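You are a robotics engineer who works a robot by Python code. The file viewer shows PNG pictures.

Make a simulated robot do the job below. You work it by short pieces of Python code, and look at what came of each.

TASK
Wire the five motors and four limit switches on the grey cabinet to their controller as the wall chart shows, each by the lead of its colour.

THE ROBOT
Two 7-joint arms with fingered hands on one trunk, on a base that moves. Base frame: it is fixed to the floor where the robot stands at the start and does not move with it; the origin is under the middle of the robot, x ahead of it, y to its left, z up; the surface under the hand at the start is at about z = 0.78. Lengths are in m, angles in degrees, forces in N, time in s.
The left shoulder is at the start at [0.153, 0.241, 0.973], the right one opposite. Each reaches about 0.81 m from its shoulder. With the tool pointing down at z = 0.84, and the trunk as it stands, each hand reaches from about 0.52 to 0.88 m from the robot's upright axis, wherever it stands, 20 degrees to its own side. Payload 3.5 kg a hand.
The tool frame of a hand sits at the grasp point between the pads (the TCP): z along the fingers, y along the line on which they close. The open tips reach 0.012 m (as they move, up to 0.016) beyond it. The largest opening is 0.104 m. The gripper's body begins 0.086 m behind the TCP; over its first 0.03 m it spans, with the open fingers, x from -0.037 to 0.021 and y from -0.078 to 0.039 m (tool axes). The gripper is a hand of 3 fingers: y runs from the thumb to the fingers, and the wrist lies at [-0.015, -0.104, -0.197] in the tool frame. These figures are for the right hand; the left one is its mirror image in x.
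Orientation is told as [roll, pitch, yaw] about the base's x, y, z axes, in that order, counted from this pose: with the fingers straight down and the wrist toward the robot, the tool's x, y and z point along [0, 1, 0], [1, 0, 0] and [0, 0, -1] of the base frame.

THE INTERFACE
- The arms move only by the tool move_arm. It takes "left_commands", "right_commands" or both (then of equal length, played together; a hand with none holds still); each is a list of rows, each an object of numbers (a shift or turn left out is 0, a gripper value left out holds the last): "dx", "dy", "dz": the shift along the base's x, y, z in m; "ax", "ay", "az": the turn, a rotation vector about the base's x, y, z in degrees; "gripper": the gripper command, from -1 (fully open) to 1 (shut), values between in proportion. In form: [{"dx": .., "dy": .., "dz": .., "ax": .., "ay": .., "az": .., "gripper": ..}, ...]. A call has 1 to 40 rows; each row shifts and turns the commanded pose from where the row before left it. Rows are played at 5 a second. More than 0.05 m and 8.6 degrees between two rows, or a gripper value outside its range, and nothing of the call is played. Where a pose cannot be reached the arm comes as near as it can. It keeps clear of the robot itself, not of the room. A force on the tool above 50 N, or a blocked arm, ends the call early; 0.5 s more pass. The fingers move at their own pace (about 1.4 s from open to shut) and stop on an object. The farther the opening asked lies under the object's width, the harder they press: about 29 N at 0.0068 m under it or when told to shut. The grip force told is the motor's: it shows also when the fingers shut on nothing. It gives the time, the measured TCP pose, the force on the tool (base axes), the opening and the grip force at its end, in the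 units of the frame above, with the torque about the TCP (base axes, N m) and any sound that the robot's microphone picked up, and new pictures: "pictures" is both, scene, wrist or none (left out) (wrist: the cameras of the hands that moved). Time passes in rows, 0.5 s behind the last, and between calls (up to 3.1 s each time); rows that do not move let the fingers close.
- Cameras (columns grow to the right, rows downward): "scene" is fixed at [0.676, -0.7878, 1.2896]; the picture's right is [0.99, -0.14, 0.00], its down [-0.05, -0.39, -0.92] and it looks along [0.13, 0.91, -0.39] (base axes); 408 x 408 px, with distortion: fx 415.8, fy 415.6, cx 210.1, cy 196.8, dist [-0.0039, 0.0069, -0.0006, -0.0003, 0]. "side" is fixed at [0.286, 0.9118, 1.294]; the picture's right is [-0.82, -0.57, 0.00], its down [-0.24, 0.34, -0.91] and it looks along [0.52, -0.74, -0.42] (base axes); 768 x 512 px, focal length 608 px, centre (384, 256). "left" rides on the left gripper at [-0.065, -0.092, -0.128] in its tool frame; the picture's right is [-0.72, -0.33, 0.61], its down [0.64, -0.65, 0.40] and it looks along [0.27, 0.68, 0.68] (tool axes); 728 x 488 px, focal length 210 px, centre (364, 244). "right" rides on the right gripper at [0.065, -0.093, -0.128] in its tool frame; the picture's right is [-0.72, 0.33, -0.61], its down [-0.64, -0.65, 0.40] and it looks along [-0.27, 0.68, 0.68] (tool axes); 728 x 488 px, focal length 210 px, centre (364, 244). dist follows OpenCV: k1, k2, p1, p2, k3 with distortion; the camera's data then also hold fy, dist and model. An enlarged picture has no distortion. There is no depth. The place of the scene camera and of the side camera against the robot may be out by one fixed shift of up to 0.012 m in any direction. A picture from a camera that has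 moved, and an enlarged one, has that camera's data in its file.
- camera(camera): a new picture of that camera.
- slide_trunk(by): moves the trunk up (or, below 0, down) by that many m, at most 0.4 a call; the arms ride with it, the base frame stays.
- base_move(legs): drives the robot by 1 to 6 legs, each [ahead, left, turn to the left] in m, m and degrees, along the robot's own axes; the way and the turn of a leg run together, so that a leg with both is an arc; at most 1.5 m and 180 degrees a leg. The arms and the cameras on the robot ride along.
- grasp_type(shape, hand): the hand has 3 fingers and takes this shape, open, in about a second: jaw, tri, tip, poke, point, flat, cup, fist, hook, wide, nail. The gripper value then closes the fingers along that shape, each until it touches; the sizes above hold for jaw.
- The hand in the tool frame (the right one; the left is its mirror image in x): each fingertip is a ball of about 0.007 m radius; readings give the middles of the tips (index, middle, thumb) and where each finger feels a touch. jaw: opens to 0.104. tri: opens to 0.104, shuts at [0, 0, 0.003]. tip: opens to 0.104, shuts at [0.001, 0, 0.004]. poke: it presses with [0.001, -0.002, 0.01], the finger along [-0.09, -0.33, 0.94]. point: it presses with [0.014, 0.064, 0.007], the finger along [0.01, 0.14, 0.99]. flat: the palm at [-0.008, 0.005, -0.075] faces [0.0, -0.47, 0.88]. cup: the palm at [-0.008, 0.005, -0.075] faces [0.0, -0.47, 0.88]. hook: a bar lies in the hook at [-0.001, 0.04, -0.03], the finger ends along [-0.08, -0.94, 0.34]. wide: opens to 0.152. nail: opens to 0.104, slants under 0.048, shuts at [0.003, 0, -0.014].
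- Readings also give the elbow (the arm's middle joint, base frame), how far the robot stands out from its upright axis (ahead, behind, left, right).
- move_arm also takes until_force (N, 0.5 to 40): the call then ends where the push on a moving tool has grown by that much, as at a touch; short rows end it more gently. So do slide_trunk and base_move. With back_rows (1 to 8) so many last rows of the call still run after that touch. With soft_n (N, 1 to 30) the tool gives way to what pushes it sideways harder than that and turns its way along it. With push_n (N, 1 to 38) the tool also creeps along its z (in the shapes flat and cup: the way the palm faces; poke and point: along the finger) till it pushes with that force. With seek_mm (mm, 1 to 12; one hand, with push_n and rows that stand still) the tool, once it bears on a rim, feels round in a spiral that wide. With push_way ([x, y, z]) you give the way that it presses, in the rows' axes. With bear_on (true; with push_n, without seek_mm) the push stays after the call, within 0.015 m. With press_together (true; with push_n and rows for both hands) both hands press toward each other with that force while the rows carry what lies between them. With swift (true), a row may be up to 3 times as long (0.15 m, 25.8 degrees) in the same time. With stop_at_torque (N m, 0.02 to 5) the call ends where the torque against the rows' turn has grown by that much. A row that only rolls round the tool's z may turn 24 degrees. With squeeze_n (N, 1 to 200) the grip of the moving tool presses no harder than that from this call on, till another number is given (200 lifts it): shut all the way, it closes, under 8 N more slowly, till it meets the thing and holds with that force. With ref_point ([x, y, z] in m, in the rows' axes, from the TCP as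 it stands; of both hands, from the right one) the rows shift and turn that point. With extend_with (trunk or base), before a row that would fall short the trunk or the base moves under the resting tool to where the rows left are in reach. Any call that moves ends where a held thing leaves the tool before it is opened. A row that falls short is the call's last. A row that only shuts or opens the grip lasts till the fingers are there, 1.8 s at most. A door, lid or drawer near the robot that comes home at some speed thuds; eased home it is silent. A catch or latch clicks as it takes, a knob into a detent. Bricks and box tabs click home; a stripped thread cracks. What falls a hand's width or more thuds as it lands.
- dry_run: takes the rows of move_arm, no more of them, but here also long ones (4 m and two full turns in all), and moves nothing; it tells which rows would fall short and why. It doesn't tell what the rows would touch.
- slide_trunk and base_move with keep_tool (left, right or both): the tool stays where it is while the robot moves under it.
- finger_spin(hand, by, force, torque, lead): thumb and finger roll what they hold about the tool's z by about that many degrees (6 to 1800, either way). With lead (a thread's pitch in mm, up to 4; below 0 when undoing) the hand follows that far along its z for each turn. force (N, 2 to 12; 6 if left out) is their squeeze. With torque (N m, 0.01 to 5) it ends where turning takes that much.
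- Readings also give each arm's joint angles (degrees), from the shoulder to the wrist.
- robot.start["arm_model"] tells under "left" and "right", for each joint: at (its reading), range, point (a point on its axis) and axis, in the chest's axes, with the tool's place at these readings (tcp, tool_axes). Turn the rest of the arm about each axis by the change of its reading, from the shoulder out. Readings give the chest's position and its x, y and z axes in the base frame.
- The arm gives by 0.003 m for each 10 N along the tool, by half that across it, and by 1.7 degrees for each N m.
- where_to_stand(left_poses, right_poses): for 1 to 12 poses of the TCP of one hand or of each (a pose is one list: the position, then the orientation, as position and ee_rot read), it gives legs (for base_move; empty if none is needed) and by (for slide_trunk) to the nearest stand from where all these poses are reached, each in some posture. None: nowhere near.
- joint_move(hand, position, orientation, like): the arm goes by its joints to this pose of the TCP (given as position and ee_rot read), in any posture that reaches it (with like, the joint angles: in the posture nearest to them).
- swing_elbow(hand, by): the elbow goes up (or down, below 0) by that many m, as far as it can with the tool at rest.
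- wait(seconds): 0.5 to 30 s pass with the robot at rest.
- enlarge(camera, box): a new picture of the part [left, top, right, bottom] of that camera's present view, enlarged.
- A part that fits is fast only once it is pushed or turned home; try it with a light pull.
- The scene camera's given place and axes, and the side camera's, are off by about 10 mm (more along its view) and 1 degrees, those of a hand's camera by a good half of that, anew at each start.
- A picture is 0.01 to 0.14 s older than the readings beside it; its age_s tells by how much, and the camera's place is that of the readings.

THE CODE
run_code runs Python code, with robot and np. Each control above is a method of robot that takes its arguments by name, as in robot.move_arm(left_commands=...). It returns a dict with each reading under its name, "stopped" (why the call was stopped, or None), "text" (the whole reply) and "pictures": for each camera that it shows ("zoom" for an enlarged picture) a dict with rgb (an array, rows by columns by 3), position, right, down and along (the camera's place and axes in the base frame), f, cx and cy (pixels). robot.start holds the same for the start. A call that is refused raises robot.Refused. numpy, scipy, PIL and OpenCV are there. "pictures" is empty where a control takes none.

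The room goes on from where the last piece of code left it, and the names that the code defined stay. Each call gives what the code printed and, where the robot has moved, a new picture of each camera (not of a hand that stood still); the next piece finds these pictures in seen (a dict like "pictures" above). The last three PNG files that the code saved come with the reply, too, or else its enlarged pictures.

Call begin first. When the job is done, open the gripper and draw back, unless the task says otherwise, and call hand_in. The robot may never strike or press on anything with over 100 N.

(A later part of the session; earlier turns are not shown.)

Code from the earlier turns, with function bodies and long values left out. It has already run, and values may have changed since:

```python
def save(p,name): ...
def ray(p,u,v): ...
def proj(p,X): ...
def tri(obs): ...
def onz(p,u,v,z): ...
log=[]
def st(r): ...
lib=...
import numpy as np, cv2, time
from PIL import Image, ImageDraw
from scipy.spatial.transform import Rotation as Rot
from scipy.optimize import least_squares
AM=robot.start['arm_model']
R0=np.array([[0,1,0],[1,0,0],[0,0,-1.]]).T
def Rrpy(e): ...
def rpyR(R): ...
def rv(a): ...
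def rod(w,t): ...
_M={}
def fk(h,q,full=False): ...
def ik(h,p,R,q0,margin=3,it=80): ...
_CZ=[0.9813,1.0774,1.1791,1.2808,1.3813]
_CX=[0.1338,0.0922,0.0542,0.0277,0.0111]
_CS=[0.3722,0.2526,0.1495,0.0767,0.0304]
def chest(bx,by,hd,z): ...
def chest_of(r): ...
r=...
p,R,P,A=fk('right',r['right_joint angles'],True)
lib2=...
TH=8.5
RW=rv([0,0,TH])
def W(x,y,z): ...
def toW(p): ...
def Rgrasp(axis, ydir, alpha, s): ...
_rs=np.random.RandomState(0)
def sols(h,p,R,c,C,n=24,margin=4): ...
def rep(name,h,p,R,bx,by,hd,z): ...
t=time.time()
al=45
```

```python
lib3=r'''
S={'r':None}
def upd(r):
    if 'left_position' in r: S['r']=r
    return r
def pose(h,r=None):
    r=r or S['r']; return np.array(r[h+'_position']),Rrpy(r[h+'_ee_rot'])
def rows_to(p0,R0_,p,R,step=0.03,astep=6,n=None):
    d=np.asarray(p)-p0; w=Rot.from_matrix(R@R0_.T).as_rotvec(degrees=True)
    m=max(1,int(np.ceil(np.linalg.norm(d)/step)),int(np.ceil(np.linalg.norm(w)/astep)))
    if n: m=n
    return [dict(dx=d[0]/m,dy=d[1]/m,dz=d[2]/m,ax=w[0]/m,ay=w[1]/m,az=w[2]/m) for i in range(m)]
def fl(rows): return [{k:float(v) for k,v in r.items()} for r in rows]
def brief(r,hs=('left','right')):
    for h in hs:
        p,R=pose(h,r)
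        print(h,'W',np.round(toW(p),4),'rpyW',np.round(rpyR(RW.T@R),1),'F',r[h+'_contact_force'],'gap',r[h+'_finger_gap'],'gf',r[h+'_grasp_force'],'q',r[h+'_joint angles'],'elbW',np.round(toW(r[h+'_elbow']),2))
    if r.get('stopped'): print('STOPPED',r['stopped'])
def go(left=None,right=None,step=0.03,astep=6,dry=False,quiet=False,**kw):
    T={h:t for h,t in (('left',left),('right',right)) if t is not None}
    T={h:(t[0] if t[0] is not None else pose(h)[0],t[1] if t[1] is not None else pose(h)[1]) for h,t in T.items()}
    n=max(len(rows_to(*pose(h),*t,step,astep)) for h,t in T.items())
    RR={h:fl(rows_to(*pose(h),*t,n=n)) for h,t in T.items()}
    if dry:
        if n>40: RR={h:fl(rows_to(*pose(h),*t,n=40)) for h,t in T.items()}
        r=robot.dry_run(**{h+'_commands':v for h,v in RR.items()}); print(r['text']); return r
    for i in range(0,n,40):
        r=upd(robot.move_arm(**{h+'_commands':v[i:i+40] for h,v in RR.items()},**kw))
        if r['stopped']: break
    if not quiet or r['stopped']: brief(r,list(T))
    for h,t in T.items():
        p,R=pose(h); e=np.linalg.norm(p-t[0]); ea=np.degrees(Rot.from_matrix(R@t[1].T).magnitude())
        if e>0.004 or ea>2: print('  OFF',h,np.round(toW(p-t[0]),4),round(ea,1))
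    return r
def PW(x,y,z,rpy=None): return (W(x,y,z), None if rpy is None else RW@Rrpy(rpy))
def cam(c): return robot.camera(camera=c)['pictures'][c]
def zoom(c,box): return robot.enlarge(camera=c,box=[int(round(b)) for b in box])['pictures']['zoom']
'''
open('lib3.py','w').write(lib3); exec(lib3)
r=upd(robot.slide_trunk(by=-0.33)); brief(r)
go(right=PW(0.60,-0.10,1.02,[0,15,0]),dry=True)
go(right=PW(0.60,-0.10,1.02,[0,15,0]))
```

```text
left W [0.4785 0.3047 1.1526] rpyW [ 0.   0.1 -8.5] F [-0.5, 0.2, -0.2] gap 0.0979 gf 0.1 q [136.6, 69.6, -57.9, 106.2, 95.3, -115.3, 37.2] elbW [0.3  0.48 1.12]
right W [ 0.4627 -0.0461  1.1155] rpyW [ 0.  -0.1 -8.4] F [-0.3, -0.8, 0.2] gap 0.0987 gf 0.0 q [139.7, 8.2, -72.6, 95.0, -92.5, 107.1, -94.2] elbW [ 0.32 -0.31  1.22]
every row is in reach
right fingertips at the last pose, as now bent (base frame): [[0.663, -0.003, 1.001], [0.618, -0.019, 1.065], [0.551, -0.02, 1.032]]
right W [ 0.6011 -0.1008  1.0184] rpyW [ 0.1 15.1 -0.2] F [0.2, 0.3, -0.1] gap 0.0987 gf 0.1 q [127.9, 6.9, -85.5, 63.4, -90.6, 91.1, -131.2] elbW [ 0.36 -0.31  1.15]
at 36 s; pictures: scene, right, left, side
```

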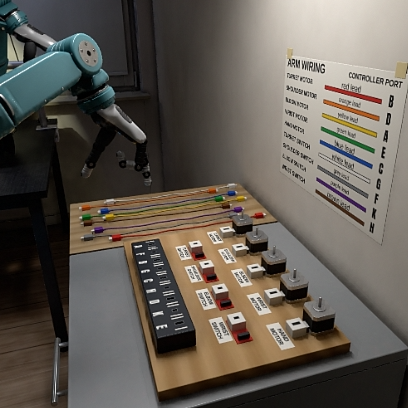

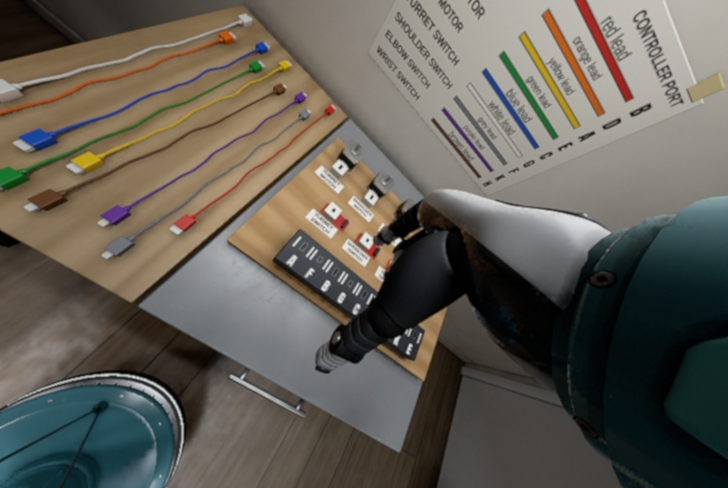

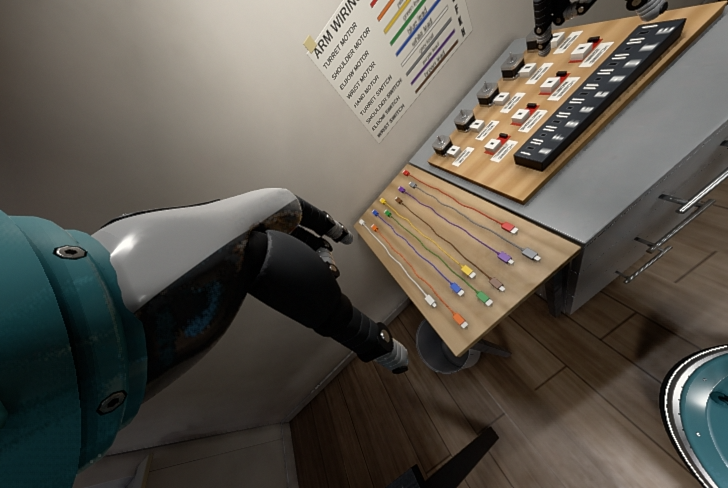

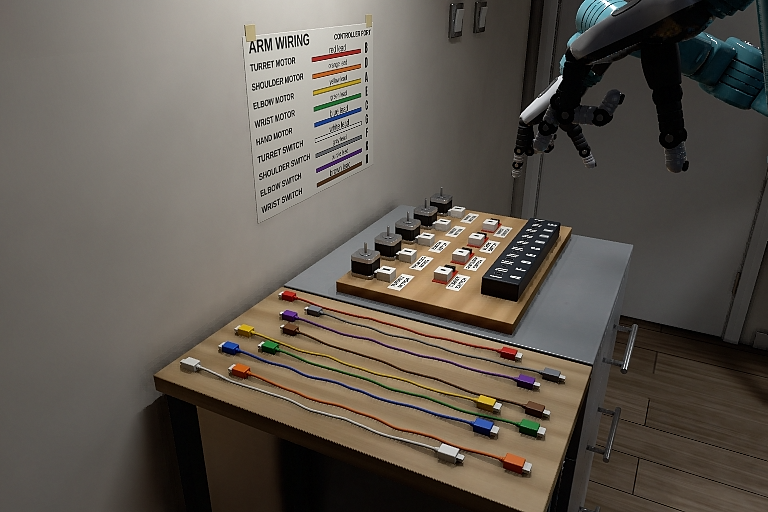

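```python
lib4=r'''
def base_now():
    x,y,h=S['r']['robot x, y, heading']; p=toW([x,y,0]); return p[0],p[1],h-TH
def base_to(x,y,hd=0,**kw):
    bx,by,bh=S['r']['robot x, y, heading']; t=W(x,y,0); d=rv([0,0,-bh])@(t-[bx,by,0]); dh=hd+TH-bh
    legs=[]
    if np.linalg.norm(d)>0.004: legs.append([float(d[0]),float(d[1]),0.])
    if abs(dh)>0.7: legs.append([0.,0.,float(dh)])
    if not legs: return S['r']
    r=upd(robot.base_move(legs=legs,**kw)); print('base',np.round(base_now(),4),r['stopped']); return r
'''
open('lib4.py','w').write(lib4); exec(lib4)
go(right=PW(0.55,-0.15,1.08,[0,10,0]))
r=base_to(0.10,-0.2); brief(r); print(r['text'])
```

```text
right W [ 0.5473 -0.1501  1.0796] rpyW [ 0.1 10.2  0.1] F [-0.1, 0.1, 0.2] gap 0.0987 gf 0.0 q [134.4, 20.7, -81.2, 82.0, -88.3, 95.8, -126.0] elbW [ 0.33 -0.37  1.18]
base [ 0.0937 -0.1986  0.5   ] None
left W [0.523  0.1741 1.1515] rpyW [-0.2  0.2  0.5] F [-0.3, 1.3, 0.2] gap 0.0979 gf 0.1 q [137.0, 69.3, -57.8, 105.9, 95.3, -115.7, 37.2] elbW [0.32 0.32 1.12]
right W [ 0.6626 -0.2634  1.0802] rpyW [ 0.  10.1  9.1] F [-0.2, 0.6, -0.6] gap 0.0987 gf 0.2 q [134.4, 20.6, -81.3, 82.0, -88.5, 95.7, -126.1] elbW [ 0.48 -0.52  1.18]
time_s: 42.2
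left_position: [0.4915, 0.2495, 1.1515]
left_ee_rot: [-0.2, 0.2, 9.0]
left_contact_force: [-0.3, 1.3, 0.2]
left_torque: [-0.02, -0.01, -0.02]
left_finger_gap: 0.0979
left_grasp_force: 0.1
left_shape: tip
left_fingertips: [[0.0003, 0.0579, 0.0017], [0.0093, -0.0041, -0.0467], [0.0, -0.0603, 0.0023]]
left_joint angles: [137.0, 69.3, -57.8, 105.9, 95.3, -115.7, 37.2]
left_elbow: [0.2706, 0.3606, 1.1206]
right_position: [0.6943, -0.1626, 1.0802]
right_ee_rot: [0.0, 10.1, 17.6]
right_contact_force: [-0.2, 0.6, -0.6]
right_torque: [0.02, -0.03, 0.0]
right_finger_gap: 0.0987
right_grasp_force: 0.2
right_shape: tip
right_fingertips: [[-0.0003, 0.0583, 0.0022], [-0.0093, -0.0044, -0.0472], [-0.0004, -0.0602, 0.0024]]
right_joint angles: [134.4, 20.6, -81.3, 82.0, -88.5, 95.7, -126.1]
right_elbow: [0.551, -0.4398, 1.1841]
trunk travel left (down, up): [-0.143, 0.611]
robot x, y, heading: [0.122, -0.1826, 9.0]
stands out: [0.63, 0.24, 0.585, 0.388]
chest position: [0.2274, -0.1673, 1.0481]
chest axes: [[0.9465, 0.1488, -0.2865], [-0.1553, 0.9879, -0.0002], [0.283, 0.0447, 0.9581]]
at 43 s; pictures: scene, right, left, side
```

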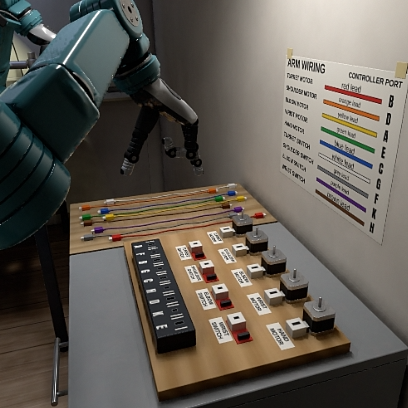

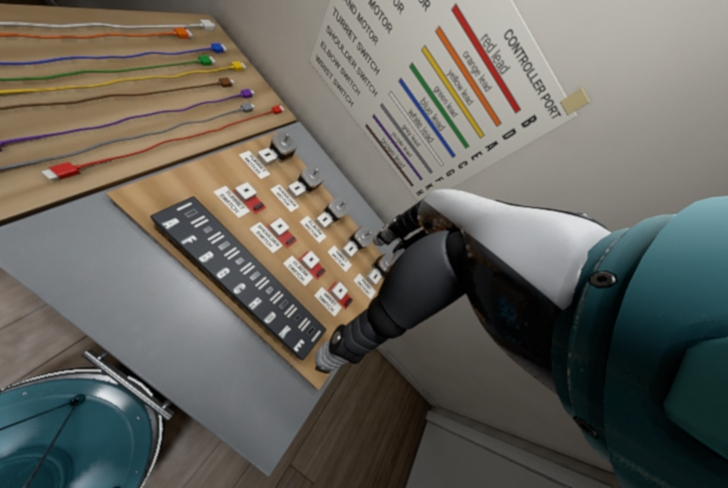

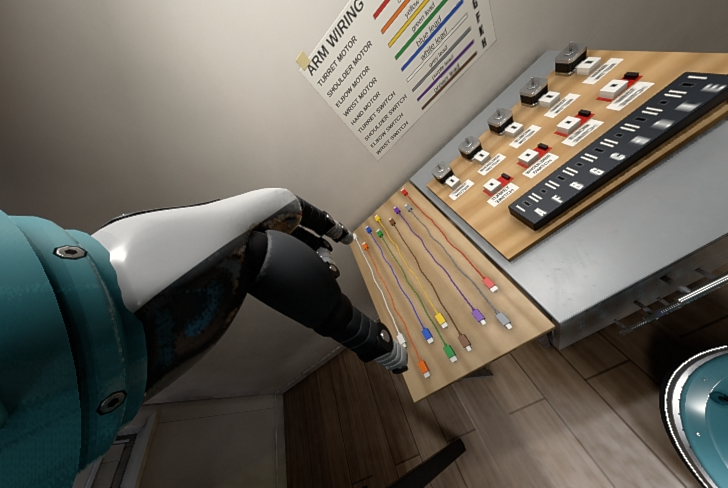

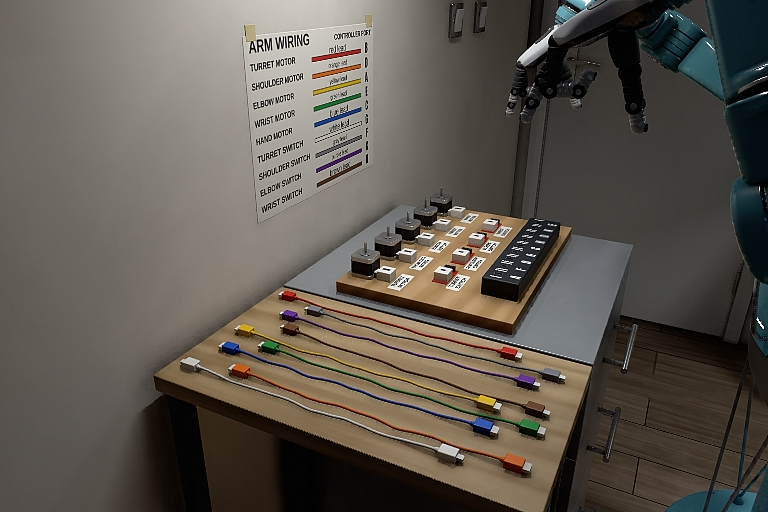

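```python
lib5=r'''
SZ={'left':(728,488),'right':(728,488),'side':(768,512),'scene':(408,408)}
def zoom_at(c,X,half,base=None,minmag=1.0):
    b=base or cam(c); d=(np.asarray(X)-b['position'])@b['along']
    if d<0.02: return None
    u,v=proj(b,X); w,h=SZ[c]
    if not(3<u<w-3 and 3<v<h-3): return None
    hh=max(half*b['f']/d,h/12); hh=min(hh,h/2); hw=hh*w/h
    u=np.clip(u,hw,w-hw); v=np.clip(v,hh,h-hh)
    return zoom(c,[u-hw,v-hh,u+hw,v+hh])
def ortho(p,c,ex,ey,hx,hy,res=0.0002):
    # image: columns along ex, rows along ey
    xs=np.arange(-hx,hx+res/2,res); ys=np.arange(-hy,hy+res/2,res)
    X=np.asarray(c)+xs[None,:,None]*ex+ys[:,None,None]*ey
    uv=proj(p,X).astype('float32')-0.5
    return cv2.remap(np.asarray(p['rgb']),uv[...,0],uv[...,1],cv2.INTER_CUBIC),X
EX,EY,EZ=RW[:,0],RW[:,1],RW[:,2]
'''
open('lib5.py','w').write(lib5); exec(lib5)
SOCK={'m0':W(0.849,-0.02,0.815),'m1':W(0.849,-0.11,0.815),'m2':W(0.849,-0.2,0.815),'m3':W(0.849,-0.29,0.815),'m4':W(0.849,-0.38,0.815),
's0':W(0.758,-0.065,0.815),'s1':W(0.758,-0.155,0.815),'s2':W(0.758,-0.245,0.815),'s3':W(0.758,-0.335,0.815)}
for i,k in enumerate('AFBGCHDKE'): SOCK[k]=W(0.656,-0.069-0.034*i,0.829)
VIEWS=[]
def survey(c):
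    b=cam(c); v=dict(cam=c,r=S['r'],base=b,z={})
    for k in ['m0','m1','m2','m3','m4','s0','s1','s2','s3','F','C','K']:
        z=zoom_at(c,SOCK[k],0.035 if len(k)==2 else 0.06,b)
        if z is not None: v['z'][k]=z
    VIEWS.append(v); return v
t=time.time()
for P in [PW(0.70,-0.36,0.98,[0,15,0]),PW(0.72,-0.36,0.98,[35,0,0]),PW(0.72,-0.36,0.98,[0,0,60]),PW(0.74,-0.38,0.96,[0,-15,30])]:
    go(right=P); survey('right')
print(time.time()-t,S['r']['time_s'])
save(VIEWS[0]['z']['C'],'a.png');save(VIEWS[2]['z']['m2'],'b.png');save(VIEWS[3]['z']['m3'],'c.png')
```

```text
right W [ 0.6986 -0.361   0.9804] rpyW [-0.2 14.9 -0.3] F [0.4, 0.3, 0.0] gap 0.0987 gf 0.1 q [124.2, 34.0, -86.5, 87.6, -94.0, 91.1, -126.1] elbW [ 0.47 -0.58  1.12]
right W [ 0.7209 -0.3583  0.9817] rpyW [35.  -0.3  0.3] F [-0.1, 0.3, -0.6] gap 0.0987 gf 0.0 q [108.9, 54.8, -75.8, 102.5, -95.6, 57.0, -117.6] elbW [ 0.42 -0.67  1.06]
right W [ 0.7212 -0.3617  0.9788] rpyW [12.  -4.4 39.3] F [0.2, 0.6, -0.4] gap 0.0987 gf 0.0 q [98.4, 41.7, -54.6, 87.2, -90.4, 77.3, -172.7] elbW [ 0.47 -0.62  1.03]
  OFF right [ 0.0012 -0.0017 -0.0012] 23.9
right W [ 0.7385 -0.3776  0.9599] rpyW [ -0.3 -14.7  30.2] F [0.6, -0.3, 0.4] gap 0.0987 gf 0.1 q [93.9, 49.0, -57.2, 103.9, -112.1, 66.0, -158.0] elbW [ 0.44 -0.65  1.01]
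96.44234347343445 67.6
at 73 s; pictures: scene, right, side, a.png, b.png, c.png
```

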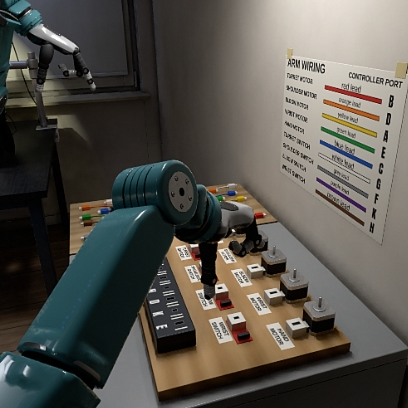

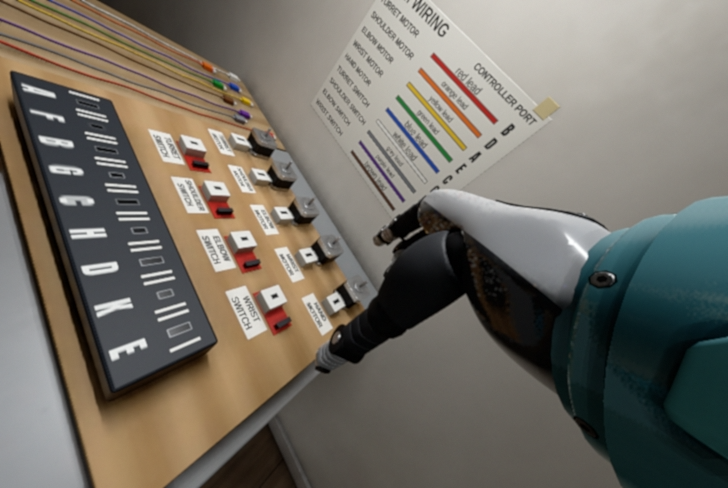

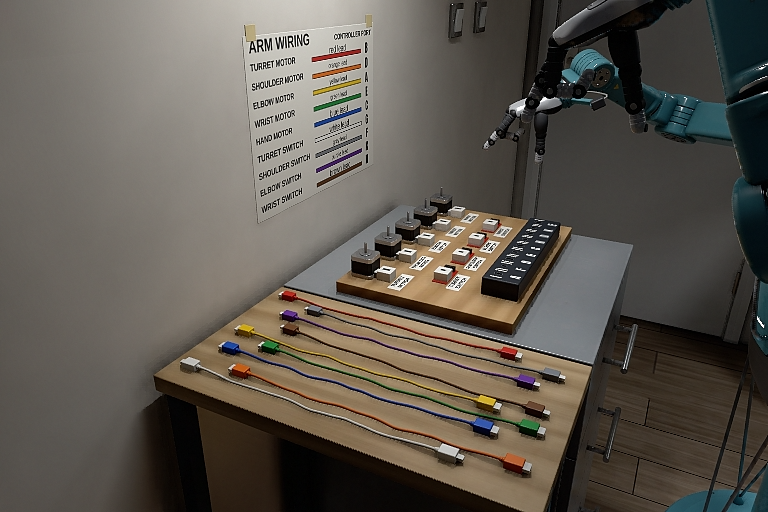

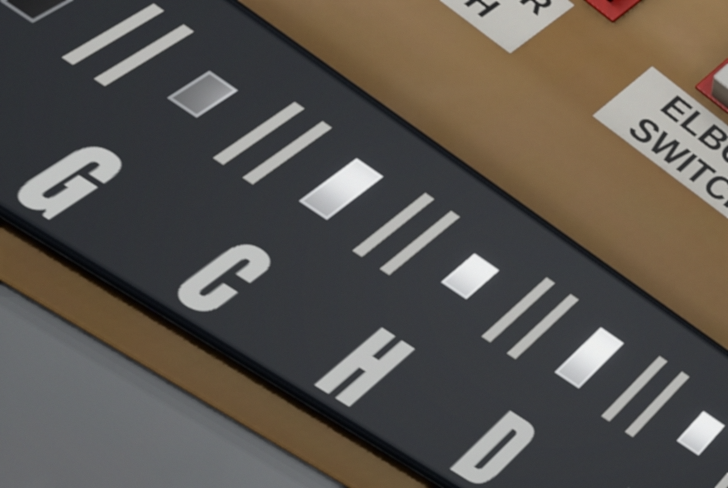

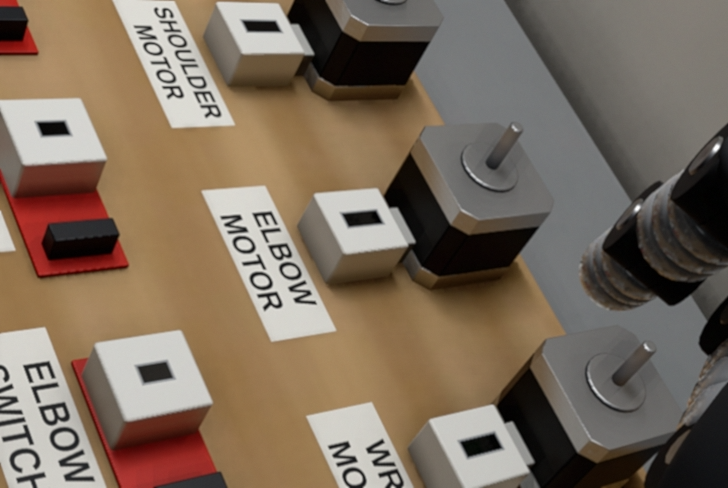

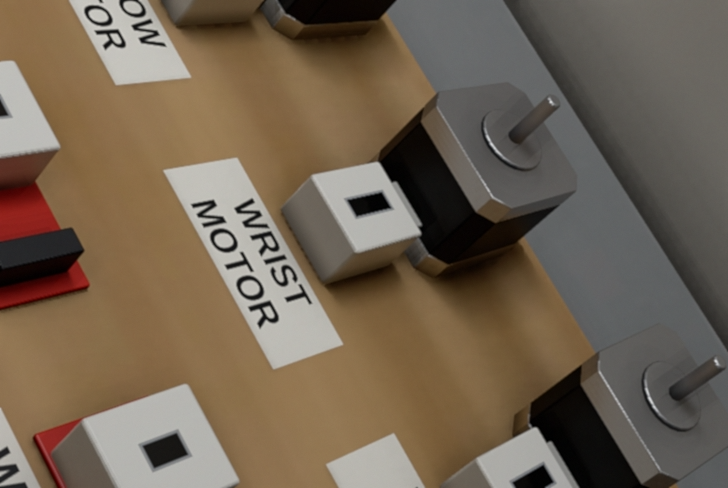

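```python
go(right=PW(0.72,-0.34,0.98,[-25,0,0])); survey('right')
go(right=PW(0.58,-0.55,1.05,[0,0,0]))
for P in [PW(0.70,-0.04,0.99,[0,15,0]),PW(0.72,-0.04,0.98,[-35,0,0]),PW(0.72,-0.04,0.98,[0,0,-55]),PW(0.74,-0.02,0.96,[0,-15,-25]),PW(0.72,-0.06,0.98,[25,0,0])]:
    go(left=P); survey('left')
go(left=PW(0.55,0.15,1.12,[0,0,0]))
survey('side'); survey('scene')
```

```text
right W [ 0.7209 -0.342   0.9801] rpyW [-24.8   0.    0. ] F [1.0, 0.6, 1.6] gap 0.0987 gf 0.3 q [117.9, 21.6, -81.2, 91.7, -124.0, 107.0, -127.8] elbW [ 0.51 -0.52  1.1 ]
right W [ 0.5805 -0.5497  1.05  ] rpyW [-0.  -0.2  0.1] F [0.5, -1.0, 0.2] gap 0.0987 gf 0.1 q [124.4, 75.9, -66.0, 117.8, -91.9, 96.8, -138.9] elbW [ 0.31 -0.73  1.09]
left W [ 0.7011 -0.0407  0.9903] rpyW [ 0.2 15.1 -0.1] F [-0.7, -0.4, 0.0] gap 0.0974 gf 0.1 q [119.7, 30.8, -78.6, 84.3, 81.9, -96.0, 51.7] elbW [0.48 0.18 1.11]
left W [ 0.7207 -0.0403  0.9803] rpyW [-35.2  -0.4   0.4] F [-0.4, 0.3, -0.3] gap 0.0974 gf 0.1 q [103.2, 52.6, -68.2, 102.4, 81.2, -60.7, 62.7] elbW [0.42 0.27 1.04]
left W [ 0.7195 -0.0402  0.9792] rpyW [  0.    0.4 -55.3] F [-1.0, 1.2, 0.4] gap 0.0974 gf 0.0 q [109.5, 38.5, -69.0, 82.3, 96.4, -77.0, -11.0] elbW [0.47 0.21 1.07]
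left W [ 0.7397 -0.0186  0.9608] rpyW [  0.1 -15.  -24.8] F [0.1, 0.6, 0.2] gap 0.0974 gf 0.1 q [102.9, 50.2, -70.4, 105.0, 65.8, -61.5, 32.5] elbW [0.43 0.26 1.04]
left W [ 0.7181 -0.0616  0.9812] rpyW [25.  -0.3  0. ] F [-0.2, -0.2, 0.7] gap 0.0974 gf 0.0 q [119.3, 19.9, -84.6, 90.4, 57.8, -104.4, 53.5] elbW [0.5  0.12 1.11]
left W [0.5496 0.1515 1.1188] rpyW [-0.1  0.  -0.3] F [0.5, -0.3, -0.4] gap 0.0974 gf 0.0 q [137.9, 70.8, -68.2, 110.9, 94.8, -105.6, 40.1] elbW [0.31 0.32 1.12]
at 133 s; pictures: scene, right, left, side, 206_zoom.png, 207_zoom.png, 208_zoom.png
```

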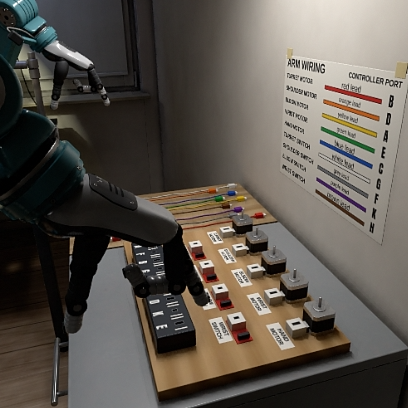

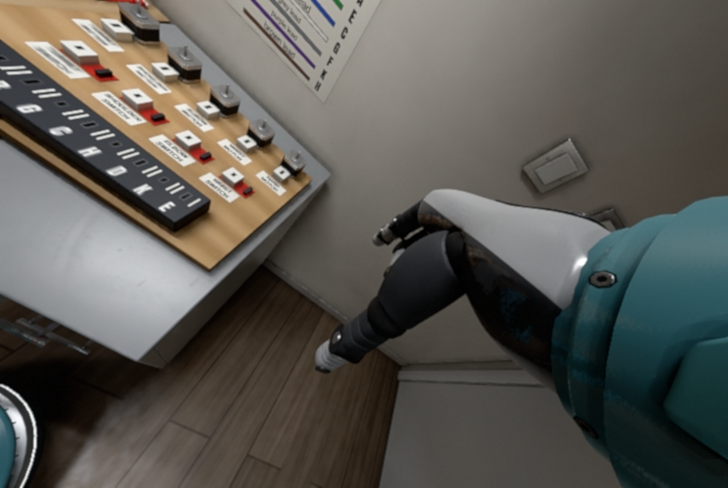

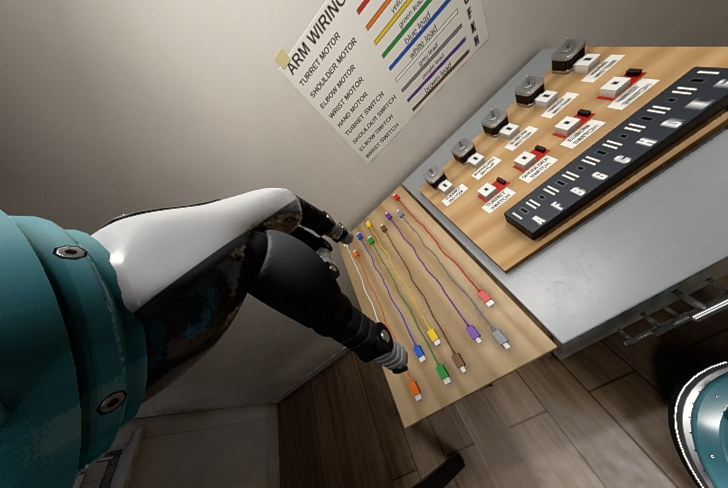

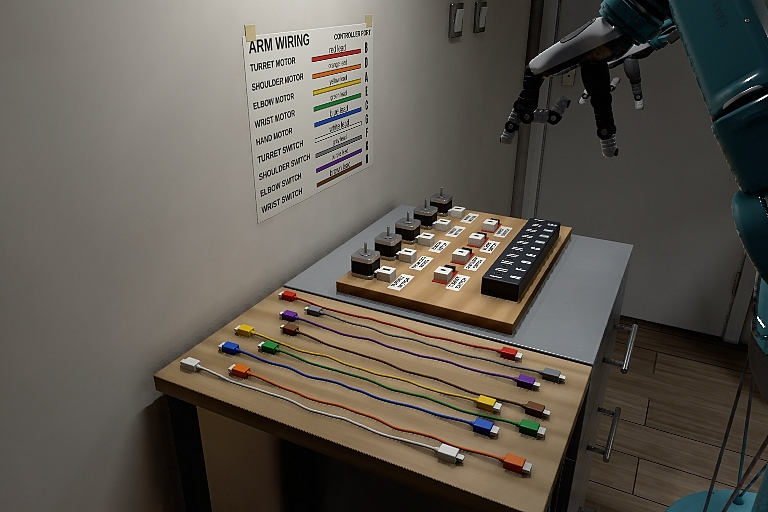

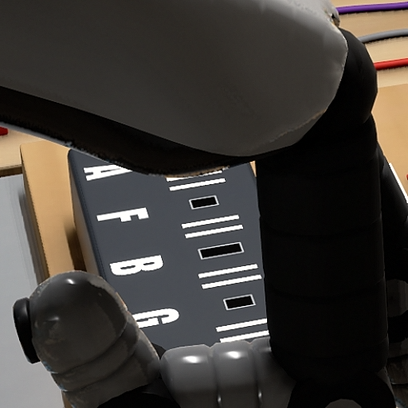

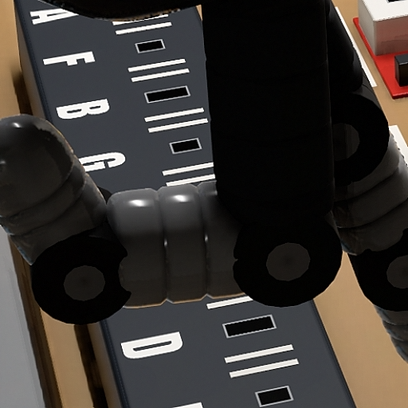

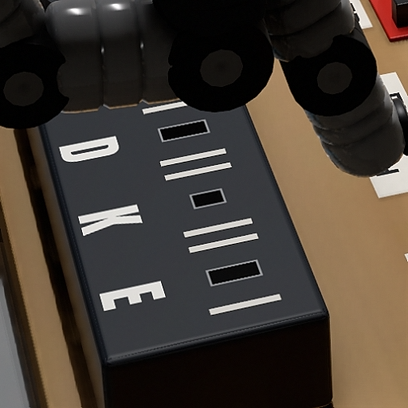

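```python
go(right=PW(0.50,-0.40,1.15,[0,0,0]))
VIEWS.pop(); survey('scene')
keys=['m0','m1','m2','m3','m4','s0','s1','s2','s3']
rows=[]
for v in VIEWS:
    row=[]
    for k in keys:
        if k in v['z']: im,_=ortho(v['z'][k],SOCK[k],-EY,-EX,0.025,0.025,0.0005)
        else: im=np.zeros((101,101,3),'uint8')
        row.append(im)
    rows.append(np.hstack(row))
Image.fromarray(np.vstack(rows)).save('a.png')
rows=[]
for v in VIEWS:
    row=[]
    for k in 'FCK':
        if k in v['z']: im,_=ortho(v['z'][k],SOCK[k],-EY,-EX,0.06,0.02,0.0004)
        else: im=np.zeros((101,301,3),'uint8')
        row.append(im)
    rows.append(np.hstack(row))
Image.fromarray(np.vstack(rows)).save('b.png')
```

```text
right W [ 0.4976 -0.4     1.1501] rpyW [-0.3 -0.1 -0.1] F [-0.1, -0.9, -0.5] gap 0.0987 gf 0.0 q [150.3, 50.0, -70.0, 118.1, -73.8, 110.2, -108.0] elbW [ 0.37 -0.65  1.2 ]
at 142 s; pictures: scene, right, side, a.png, b.png
```

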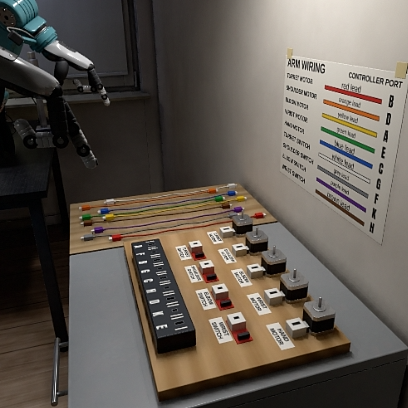

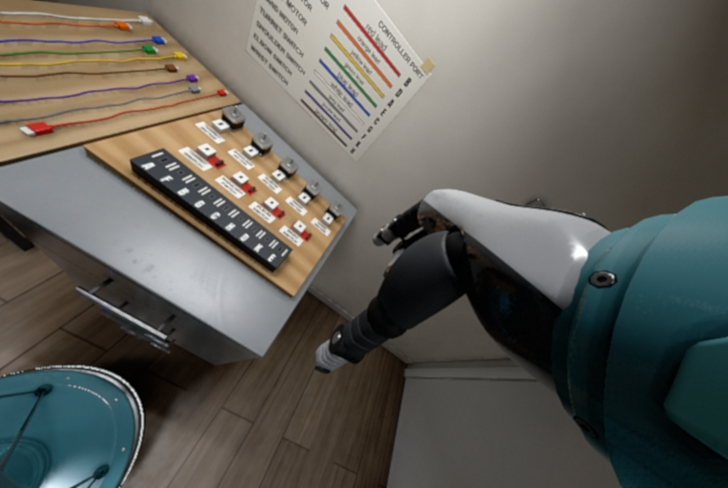

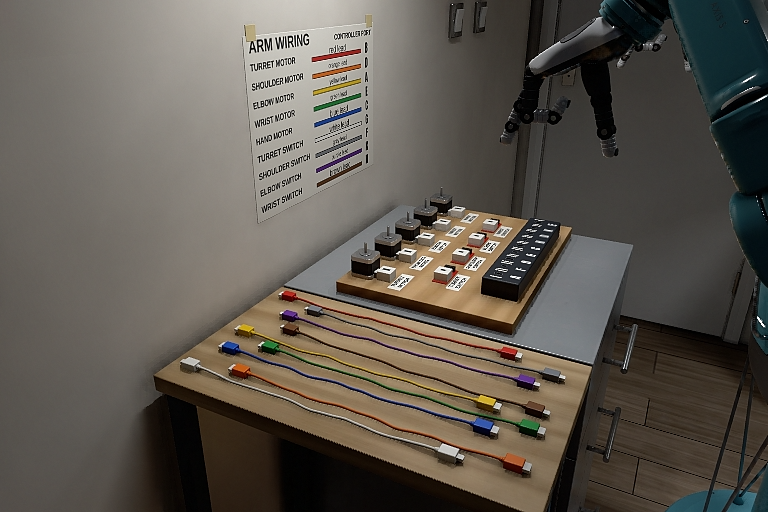

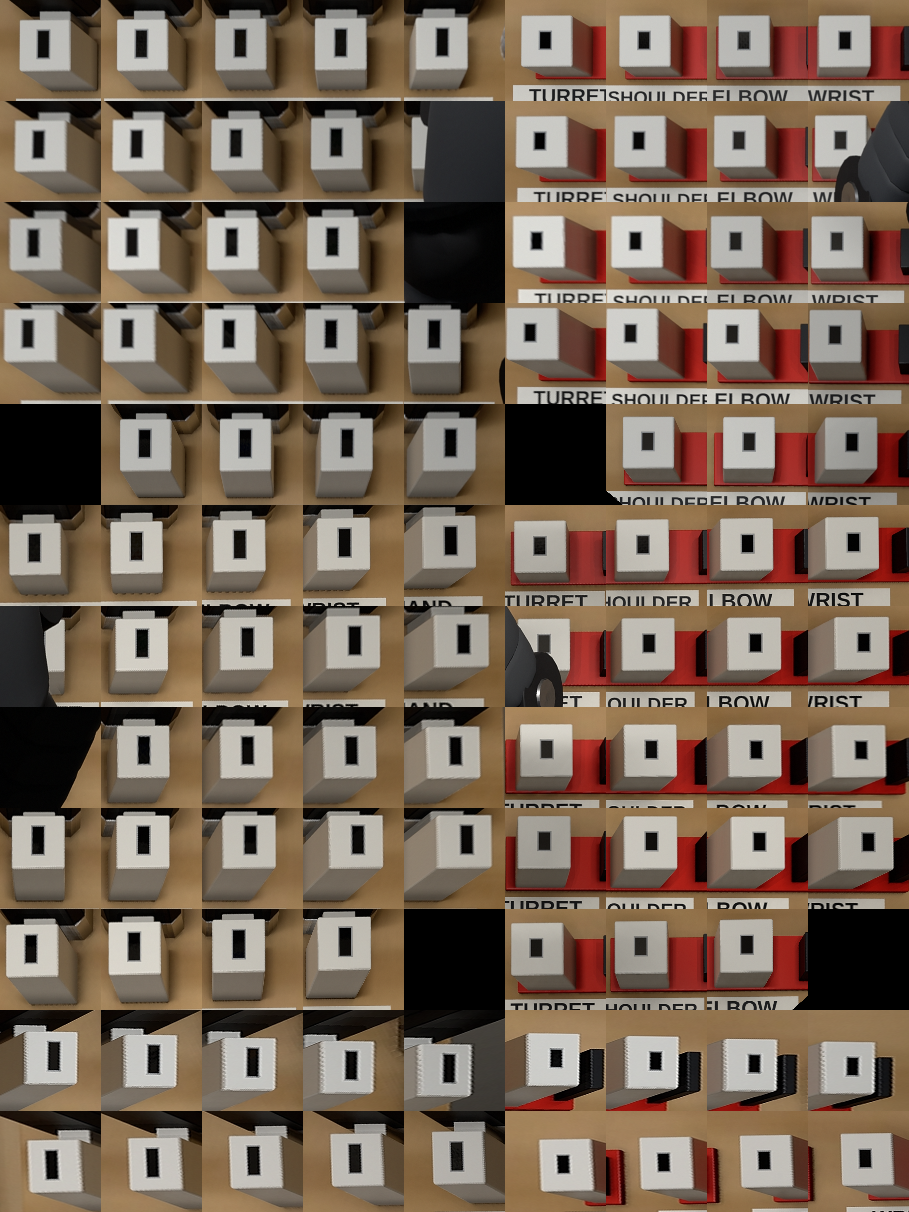

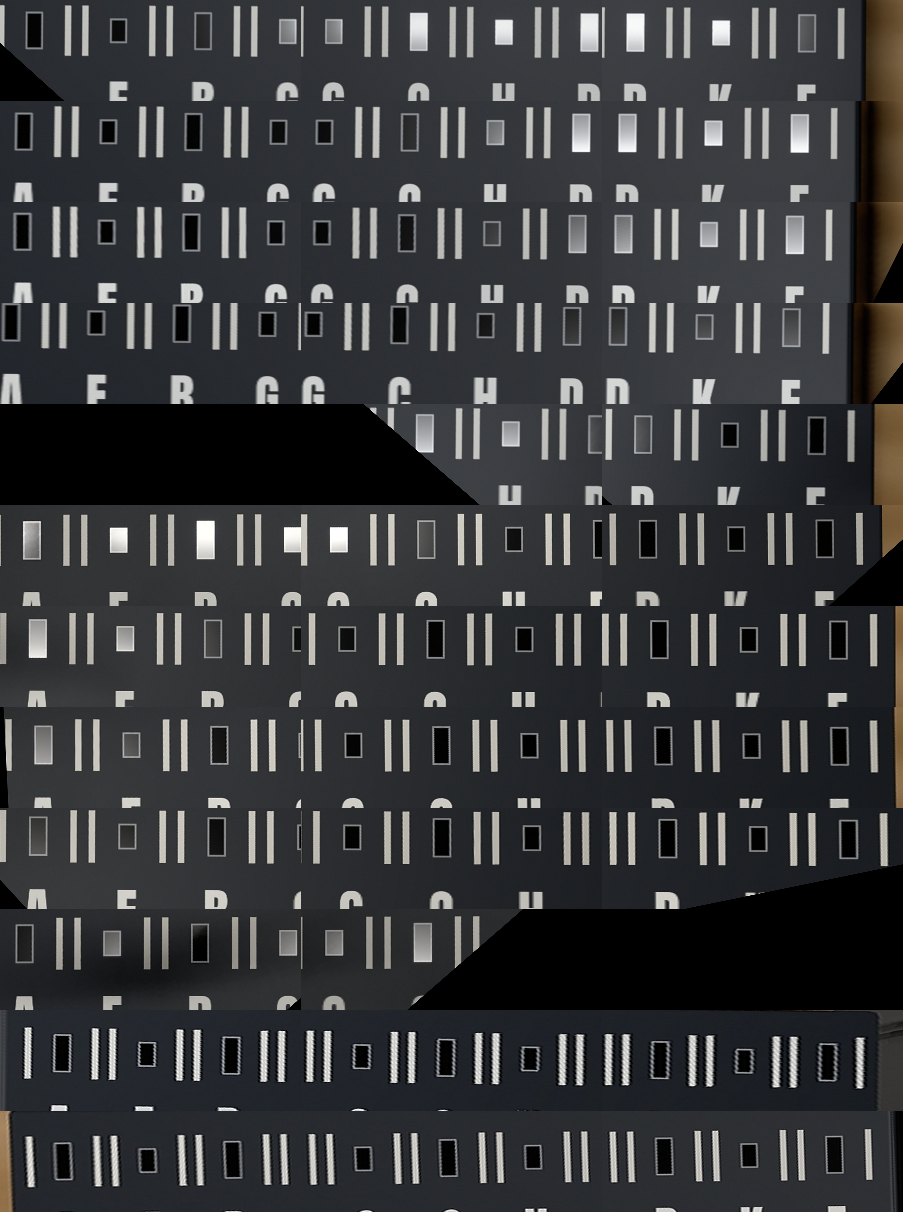

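```python
lib6=r'''
def tmpl(k,res=0.0002):
    def box(X,Y,cx,cy,hx,hy): return np.clip((hx-np.abs(X-cx))/res+.5,0,1)*np.clip((hy-np.abs(Y-cy))/res+.5,0,1)
    if len(k)==2:
        n=int(0.009/res); X,Y=np.meshgrid(np.arange(-n,n+1)*res,np.arange(-n,n+1)*res)
        T=1-box(X,Y,0,0,0.0031,0.0068 if k[0]=='m' else 0.0045); M=np.ones_like(T)
    else:
        nx=int(0.0165/res);ny=int(0.013/res); X,Y=np.meshgrid(np.arange(-nx,nx+1)*res,np.arange(-ny,ny+1)*res)
        T=box(X,Y,-0.0135,0,0.0013,0.0102)+box(X,Y,0.0135,0,0.0013,0.0102); M=(np.abs(X)>0.006)*1.
    return cv2.GaussianBlur(T.astype('float32'),(0,0),1.5),M.astype('float32')
def find_slot(p,k,c,rng=0.014,res=0.0002):
    T,M=tmpl(k,res); hx=T.shape[1]//2*res+rng; hy=T.shape[0]//2*res+rng
    im,X=ortho(p,c,-EY,-EX,hx,hy,res); g=im.astype('float32').mean(2)
    m=cv2.matchTemplate(g,T,cv2.TM_CCOEFF_NORMED,mask=M); m[~np.isfinite(m)]=-1; m[m>1.01]=-1
    i,j=np.unravel_index(m.argmax(),m.shape); di=dj=0
    if 0<i<m.shape[0]-1 and 0<j<m.shape[1]-1:
        di=0.5*(m[i-1,j]-m[i+1,j])/(m[i-1,j]-2*m[i,j]+m[i+1,j]-1e-9); dj=0.5*(m[i,j-1]-m[i,j+1])/(m[i,j-1]-2*m[i,j]+m[i,j+1]-1e-9)
    P=X[i+T.shape[0]//2,j+T.shape[1]//2]-EY*dj*res-EX*di*res
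    return P,float(m.max())
def camR(p):
    U,_,V=np.linalg.svd(np.c_[p['right'],p['down'],p['along']]); return U@V
CAL={c:np.zeros(6) for c in SZ}
def fix(p,c,x=None):
    x=CAL[c] if x is None else x
    R=camR(p); R2=R@Rot.from_rotvec(x[3:]).as_matrix(); q=dict(p)
    q['position']=np.array(p['position'])+R@x[:3]; q['right'],q['down'],q['along']=R2.T; return q
'''
open('lib6.py','w').write(lib6); exec(lib6)
OBS=[]
for vi,v in enumerate(VIEWS):
    for k in SOCK:
        zk=k if len(k)==2 else 'FCK'['AFBGCHDKE'.index(k)//3]
        if zk not in v['z']: continue
        p=v['z'][zk]; c=SOCK[k]+EX*0.005
        P,s=find_slot(p,k,c,0.011)
        uv=proj(p,P)
        if s>0.88: OBS.append((vi,k,p,uv,s))
print(len(OBS),[sum(o[0]==i for o in OBS) for i in range(len(VIEWS))])
KS=list(SOCK); CS=['left','right','side','scene']
def BA(OBS,VIEWS,x0=None):
    nv=len(VIEWS)
    pre=[(vi,KS.index(k),CS.index(VIEWS[vi]['cam']),np.array(p['position']),camR(p),(uv-[p['cx'],p['cy']])/p['f']) for vi,k,p,uv,s in OBS]
    vi=np.array([a[0] for a in pre]);ki=np.array([a[1] for a in pre]);ci=np.array([a[2] for a in pre]);po=np.array([a[3] for a in pre]);Ro=np.array([a[4] for a in pre]);nn=np.array([a[5] for a in pre])
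    hand=np.array([v['cam'] in('left','right') for v in VIEWS])
    def res(x):
        cal=x[:24].reshape(4,6);X=x[24:24+3*len(KS)].reshape(-1,3);vn=x[24+3*len(KS):].reshape(nv,6)
        d=np.einsum('nji,nj->ni',Ro,X[ki]-po)-cal[ci,:3]-vn[vi,:3]
        d=Rot.from_rotvec(-(cal[ci,3:]+vn[vi,3:])).apply(d)
        e=(d[:,:2]-nn*d[:,2:])/0.00012
        return np.r_[e.ravel(),(cal/([0.01]*3+[0.02]*3)).ravel(),(vn/np.where(hand[:,None],[0.0007]*3+[0.002]*3,1e-6)).ravel()]
    if x0 is None: x0=np.r_[np.zeros(24),np.array([SOCK[k] for k in KS]).ravel(),np.zeros(6*nv)]
    s=least_squares(res,x0,loss='soft_l1',x_scale=0.001); return s,res(s.x)[:2*len(OBS)].reshape(-1,2)*0.12
s,e=BA(OBS,VIEWS)
print('rms mm',e.std(),np.abs(e).max())
cal=s.x[:24].reshape(4,6);print(np.c_[cal[:,:3]*1000,np.degrees(cal[:,3:])])
X=s.x[24:24+54].reshape(-1,3)
for k,x in zip(KS,X): print(k,toW(x))
vn=s.x[78:].reshape(-1,6);print(np.c_[vn[:,:3]*1000,np.degrees(vn[:,3:])])
```

```text
119 [9, 8, 8, 5, 11, 10, 8, 8, 9, 7, 18, 18]
rms mm 0.03755387818166483 0.2633744574486105
[[ 4.1884  1.5855 -3.6385 -0.0656 -0.848   0.314 ]
 [ 2.8484  3.2388 -5.9586  0.5823 -0.5122  0.1994]
 [ 2.5728  6.2177  1.5474  0.3679 -0.2954 -0.5805]
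 [ 0.767  -9.2517 11.9194  0.0147  0.0027  1.156 ]]
m0 [ 0.8491 -0.0112  0.8209]
m1 [ 0.8492 -0.1013  0.8208]
m2 [ 0.8492 -0.1914  0.8207]
m3 [ 0.8493 -0.2815  0.8206]
m4 [ 0.8493 -0.3716  0.8206]
s0 [ 0.759  -0.0564  0.821 ]
s1 [ 0.7591 -0.1464  0.8209]
s2 [ 0.7591 -0.2365  0.8208]
s3 [ 0.7592 -0.3266  0.8207]
A [ 0.6589 -0.0555  0.837 ]
F [ 0.6589 -0.0895  0.8369]
B [ 0.659  -0.1235  0.8369]
G [ 0.659  -0.1576  0.8369]
C [ 0.659  -0.1916  0.8368]
H [ 0.6591 -0.2256  0.8368]
D [ 0.6591 -0.2596  0.8368]
K [ 0.6591 -0.2937  0.8367]
E [ 0.6591 -0.3277  0.8367]
[[ 0.072   0.7147  0.2514  0.0081 -0.0291 -0.0919]
 [-0.1803  0.1452 -0.0105  0.0348  0.0037  0.0316]
 [ 0.449  -0.0048  0.0877 -0.0061  0.0109  0.0411]
 [-0.0085 -0.1313 -1.0906 -0.1806 -0.0197  0.0018]
 [-0.2714 -0.6955  0.2687  0.082   0.0293  0.0027]
 [-0.2715  0.0576 -0.6506  0.0431 -0.001  -0.0247]
 [ 0.1093 -0.2649 -0.2459  0.0117 -0.0089  0.1469]
 [ 0.1031  0.1365  0.759  -0.0239  0.0352 -0.0021]
 [ 0.601   0.2099 -0.2955 -0.057   0.0092 -0.0494]
 [-0.4765 -0.1398  0.5863  0.0221 -0.0424 -0.0158]
 [ 0.      0.      0.      0.     -0.     -0.    ]
 [ 0.     -0.      0.      0.      0.      0.    ]]
at 142 s; pictures: none, as the robot has not moved
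```

```python
for c,x in zip(CS,cal): CAL[c]=x.copy()
for k,x in zip(KS,X): SOCK[k]=x.copy()
import pickle; pickle.dump((CAL,SOCK),open('cal.pkl','wb'))
lib7=r'''
def camc(c): return fix(cam(c),c)
def look(c,X,half=0.03,base=None):
    z=zoom_at(c,X,half,base or camc(c))
    return None if z is None else fix(z,c)
def draw_box(dr,p,c,R,h,col=(255,0,0)):
    sg=np.array([[i,j,k] for i in(-1,1) for j in(-1,1) for k in(-1,1)])
    uv=proj(p,np.asarray(c)+(sg*h)@R.T)
    for a in range(8):
        for b in range(a+1,8):
            if (sg[a]!=sg[b]).sum()==1: dr.line([tuple(uv[a]-.5),tuple(uv[b]-.5)],fill=col)
def img(p,g=1.0):
    a=np.asarray(p['rgb']).astype('float32')/255
    return Image.fromarray((a**g*255).astype('uint8'))
def tile(ims,name,ncol=2,w=None):
    ims=[i for i in ims if i is not None]
    if w: ims=[i.resize((w,int(i.height*w/i.width)),Image.LANCZOS) for i in ims]
    Wd=max(i.width for i in ims);H=max(i.height for i in ims);nr=(len(ims)+ncol-1)//ncol
    o=Image.new('RGB',(Wd*min(ncol,len(ims)),H*nr))
    for n,i in enumerate(ims): o.paste(i,(Wd*(n%ncol),H*(n//ncol)))
    o.save(name)
'''
open('lib7.py','w').write(lib7); exec(lib7)
ims=[]
for vi,k in [(10,'m0'),(11,'m4'),(3,'m3'),(8,'m1')]:
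    v=VIEWS[vi];p=fix(v['z'][k],v['cam']);im=img(p,0.7);dr=ImageDraw.Draw(im)
    draw_box(dr,p,SOCK[k]-EZ*0.011,RW,[0.0135,0.0125,0.011])
    draw_box(dr,p,SOCK[k]+EX*0.042+EZ*(-0.003),RW,[0.021,0.021,0.019],(0,255,0))
    ims.append(im)
tile(ims,'a.png')
ims=[]
for c,X in [('side',W(0.53,0.33,0.786)),('side',W(0.97,0.31,0.786)),('scene',W(0.59,0.10,0.786)),('scene',W(0.97,0.10,0.786))]:
    ims.append(img(look(c,X,0.02)))
tile(ims,'b.png')
```

```text
at 147 s; pictures: a.png, b.png
```

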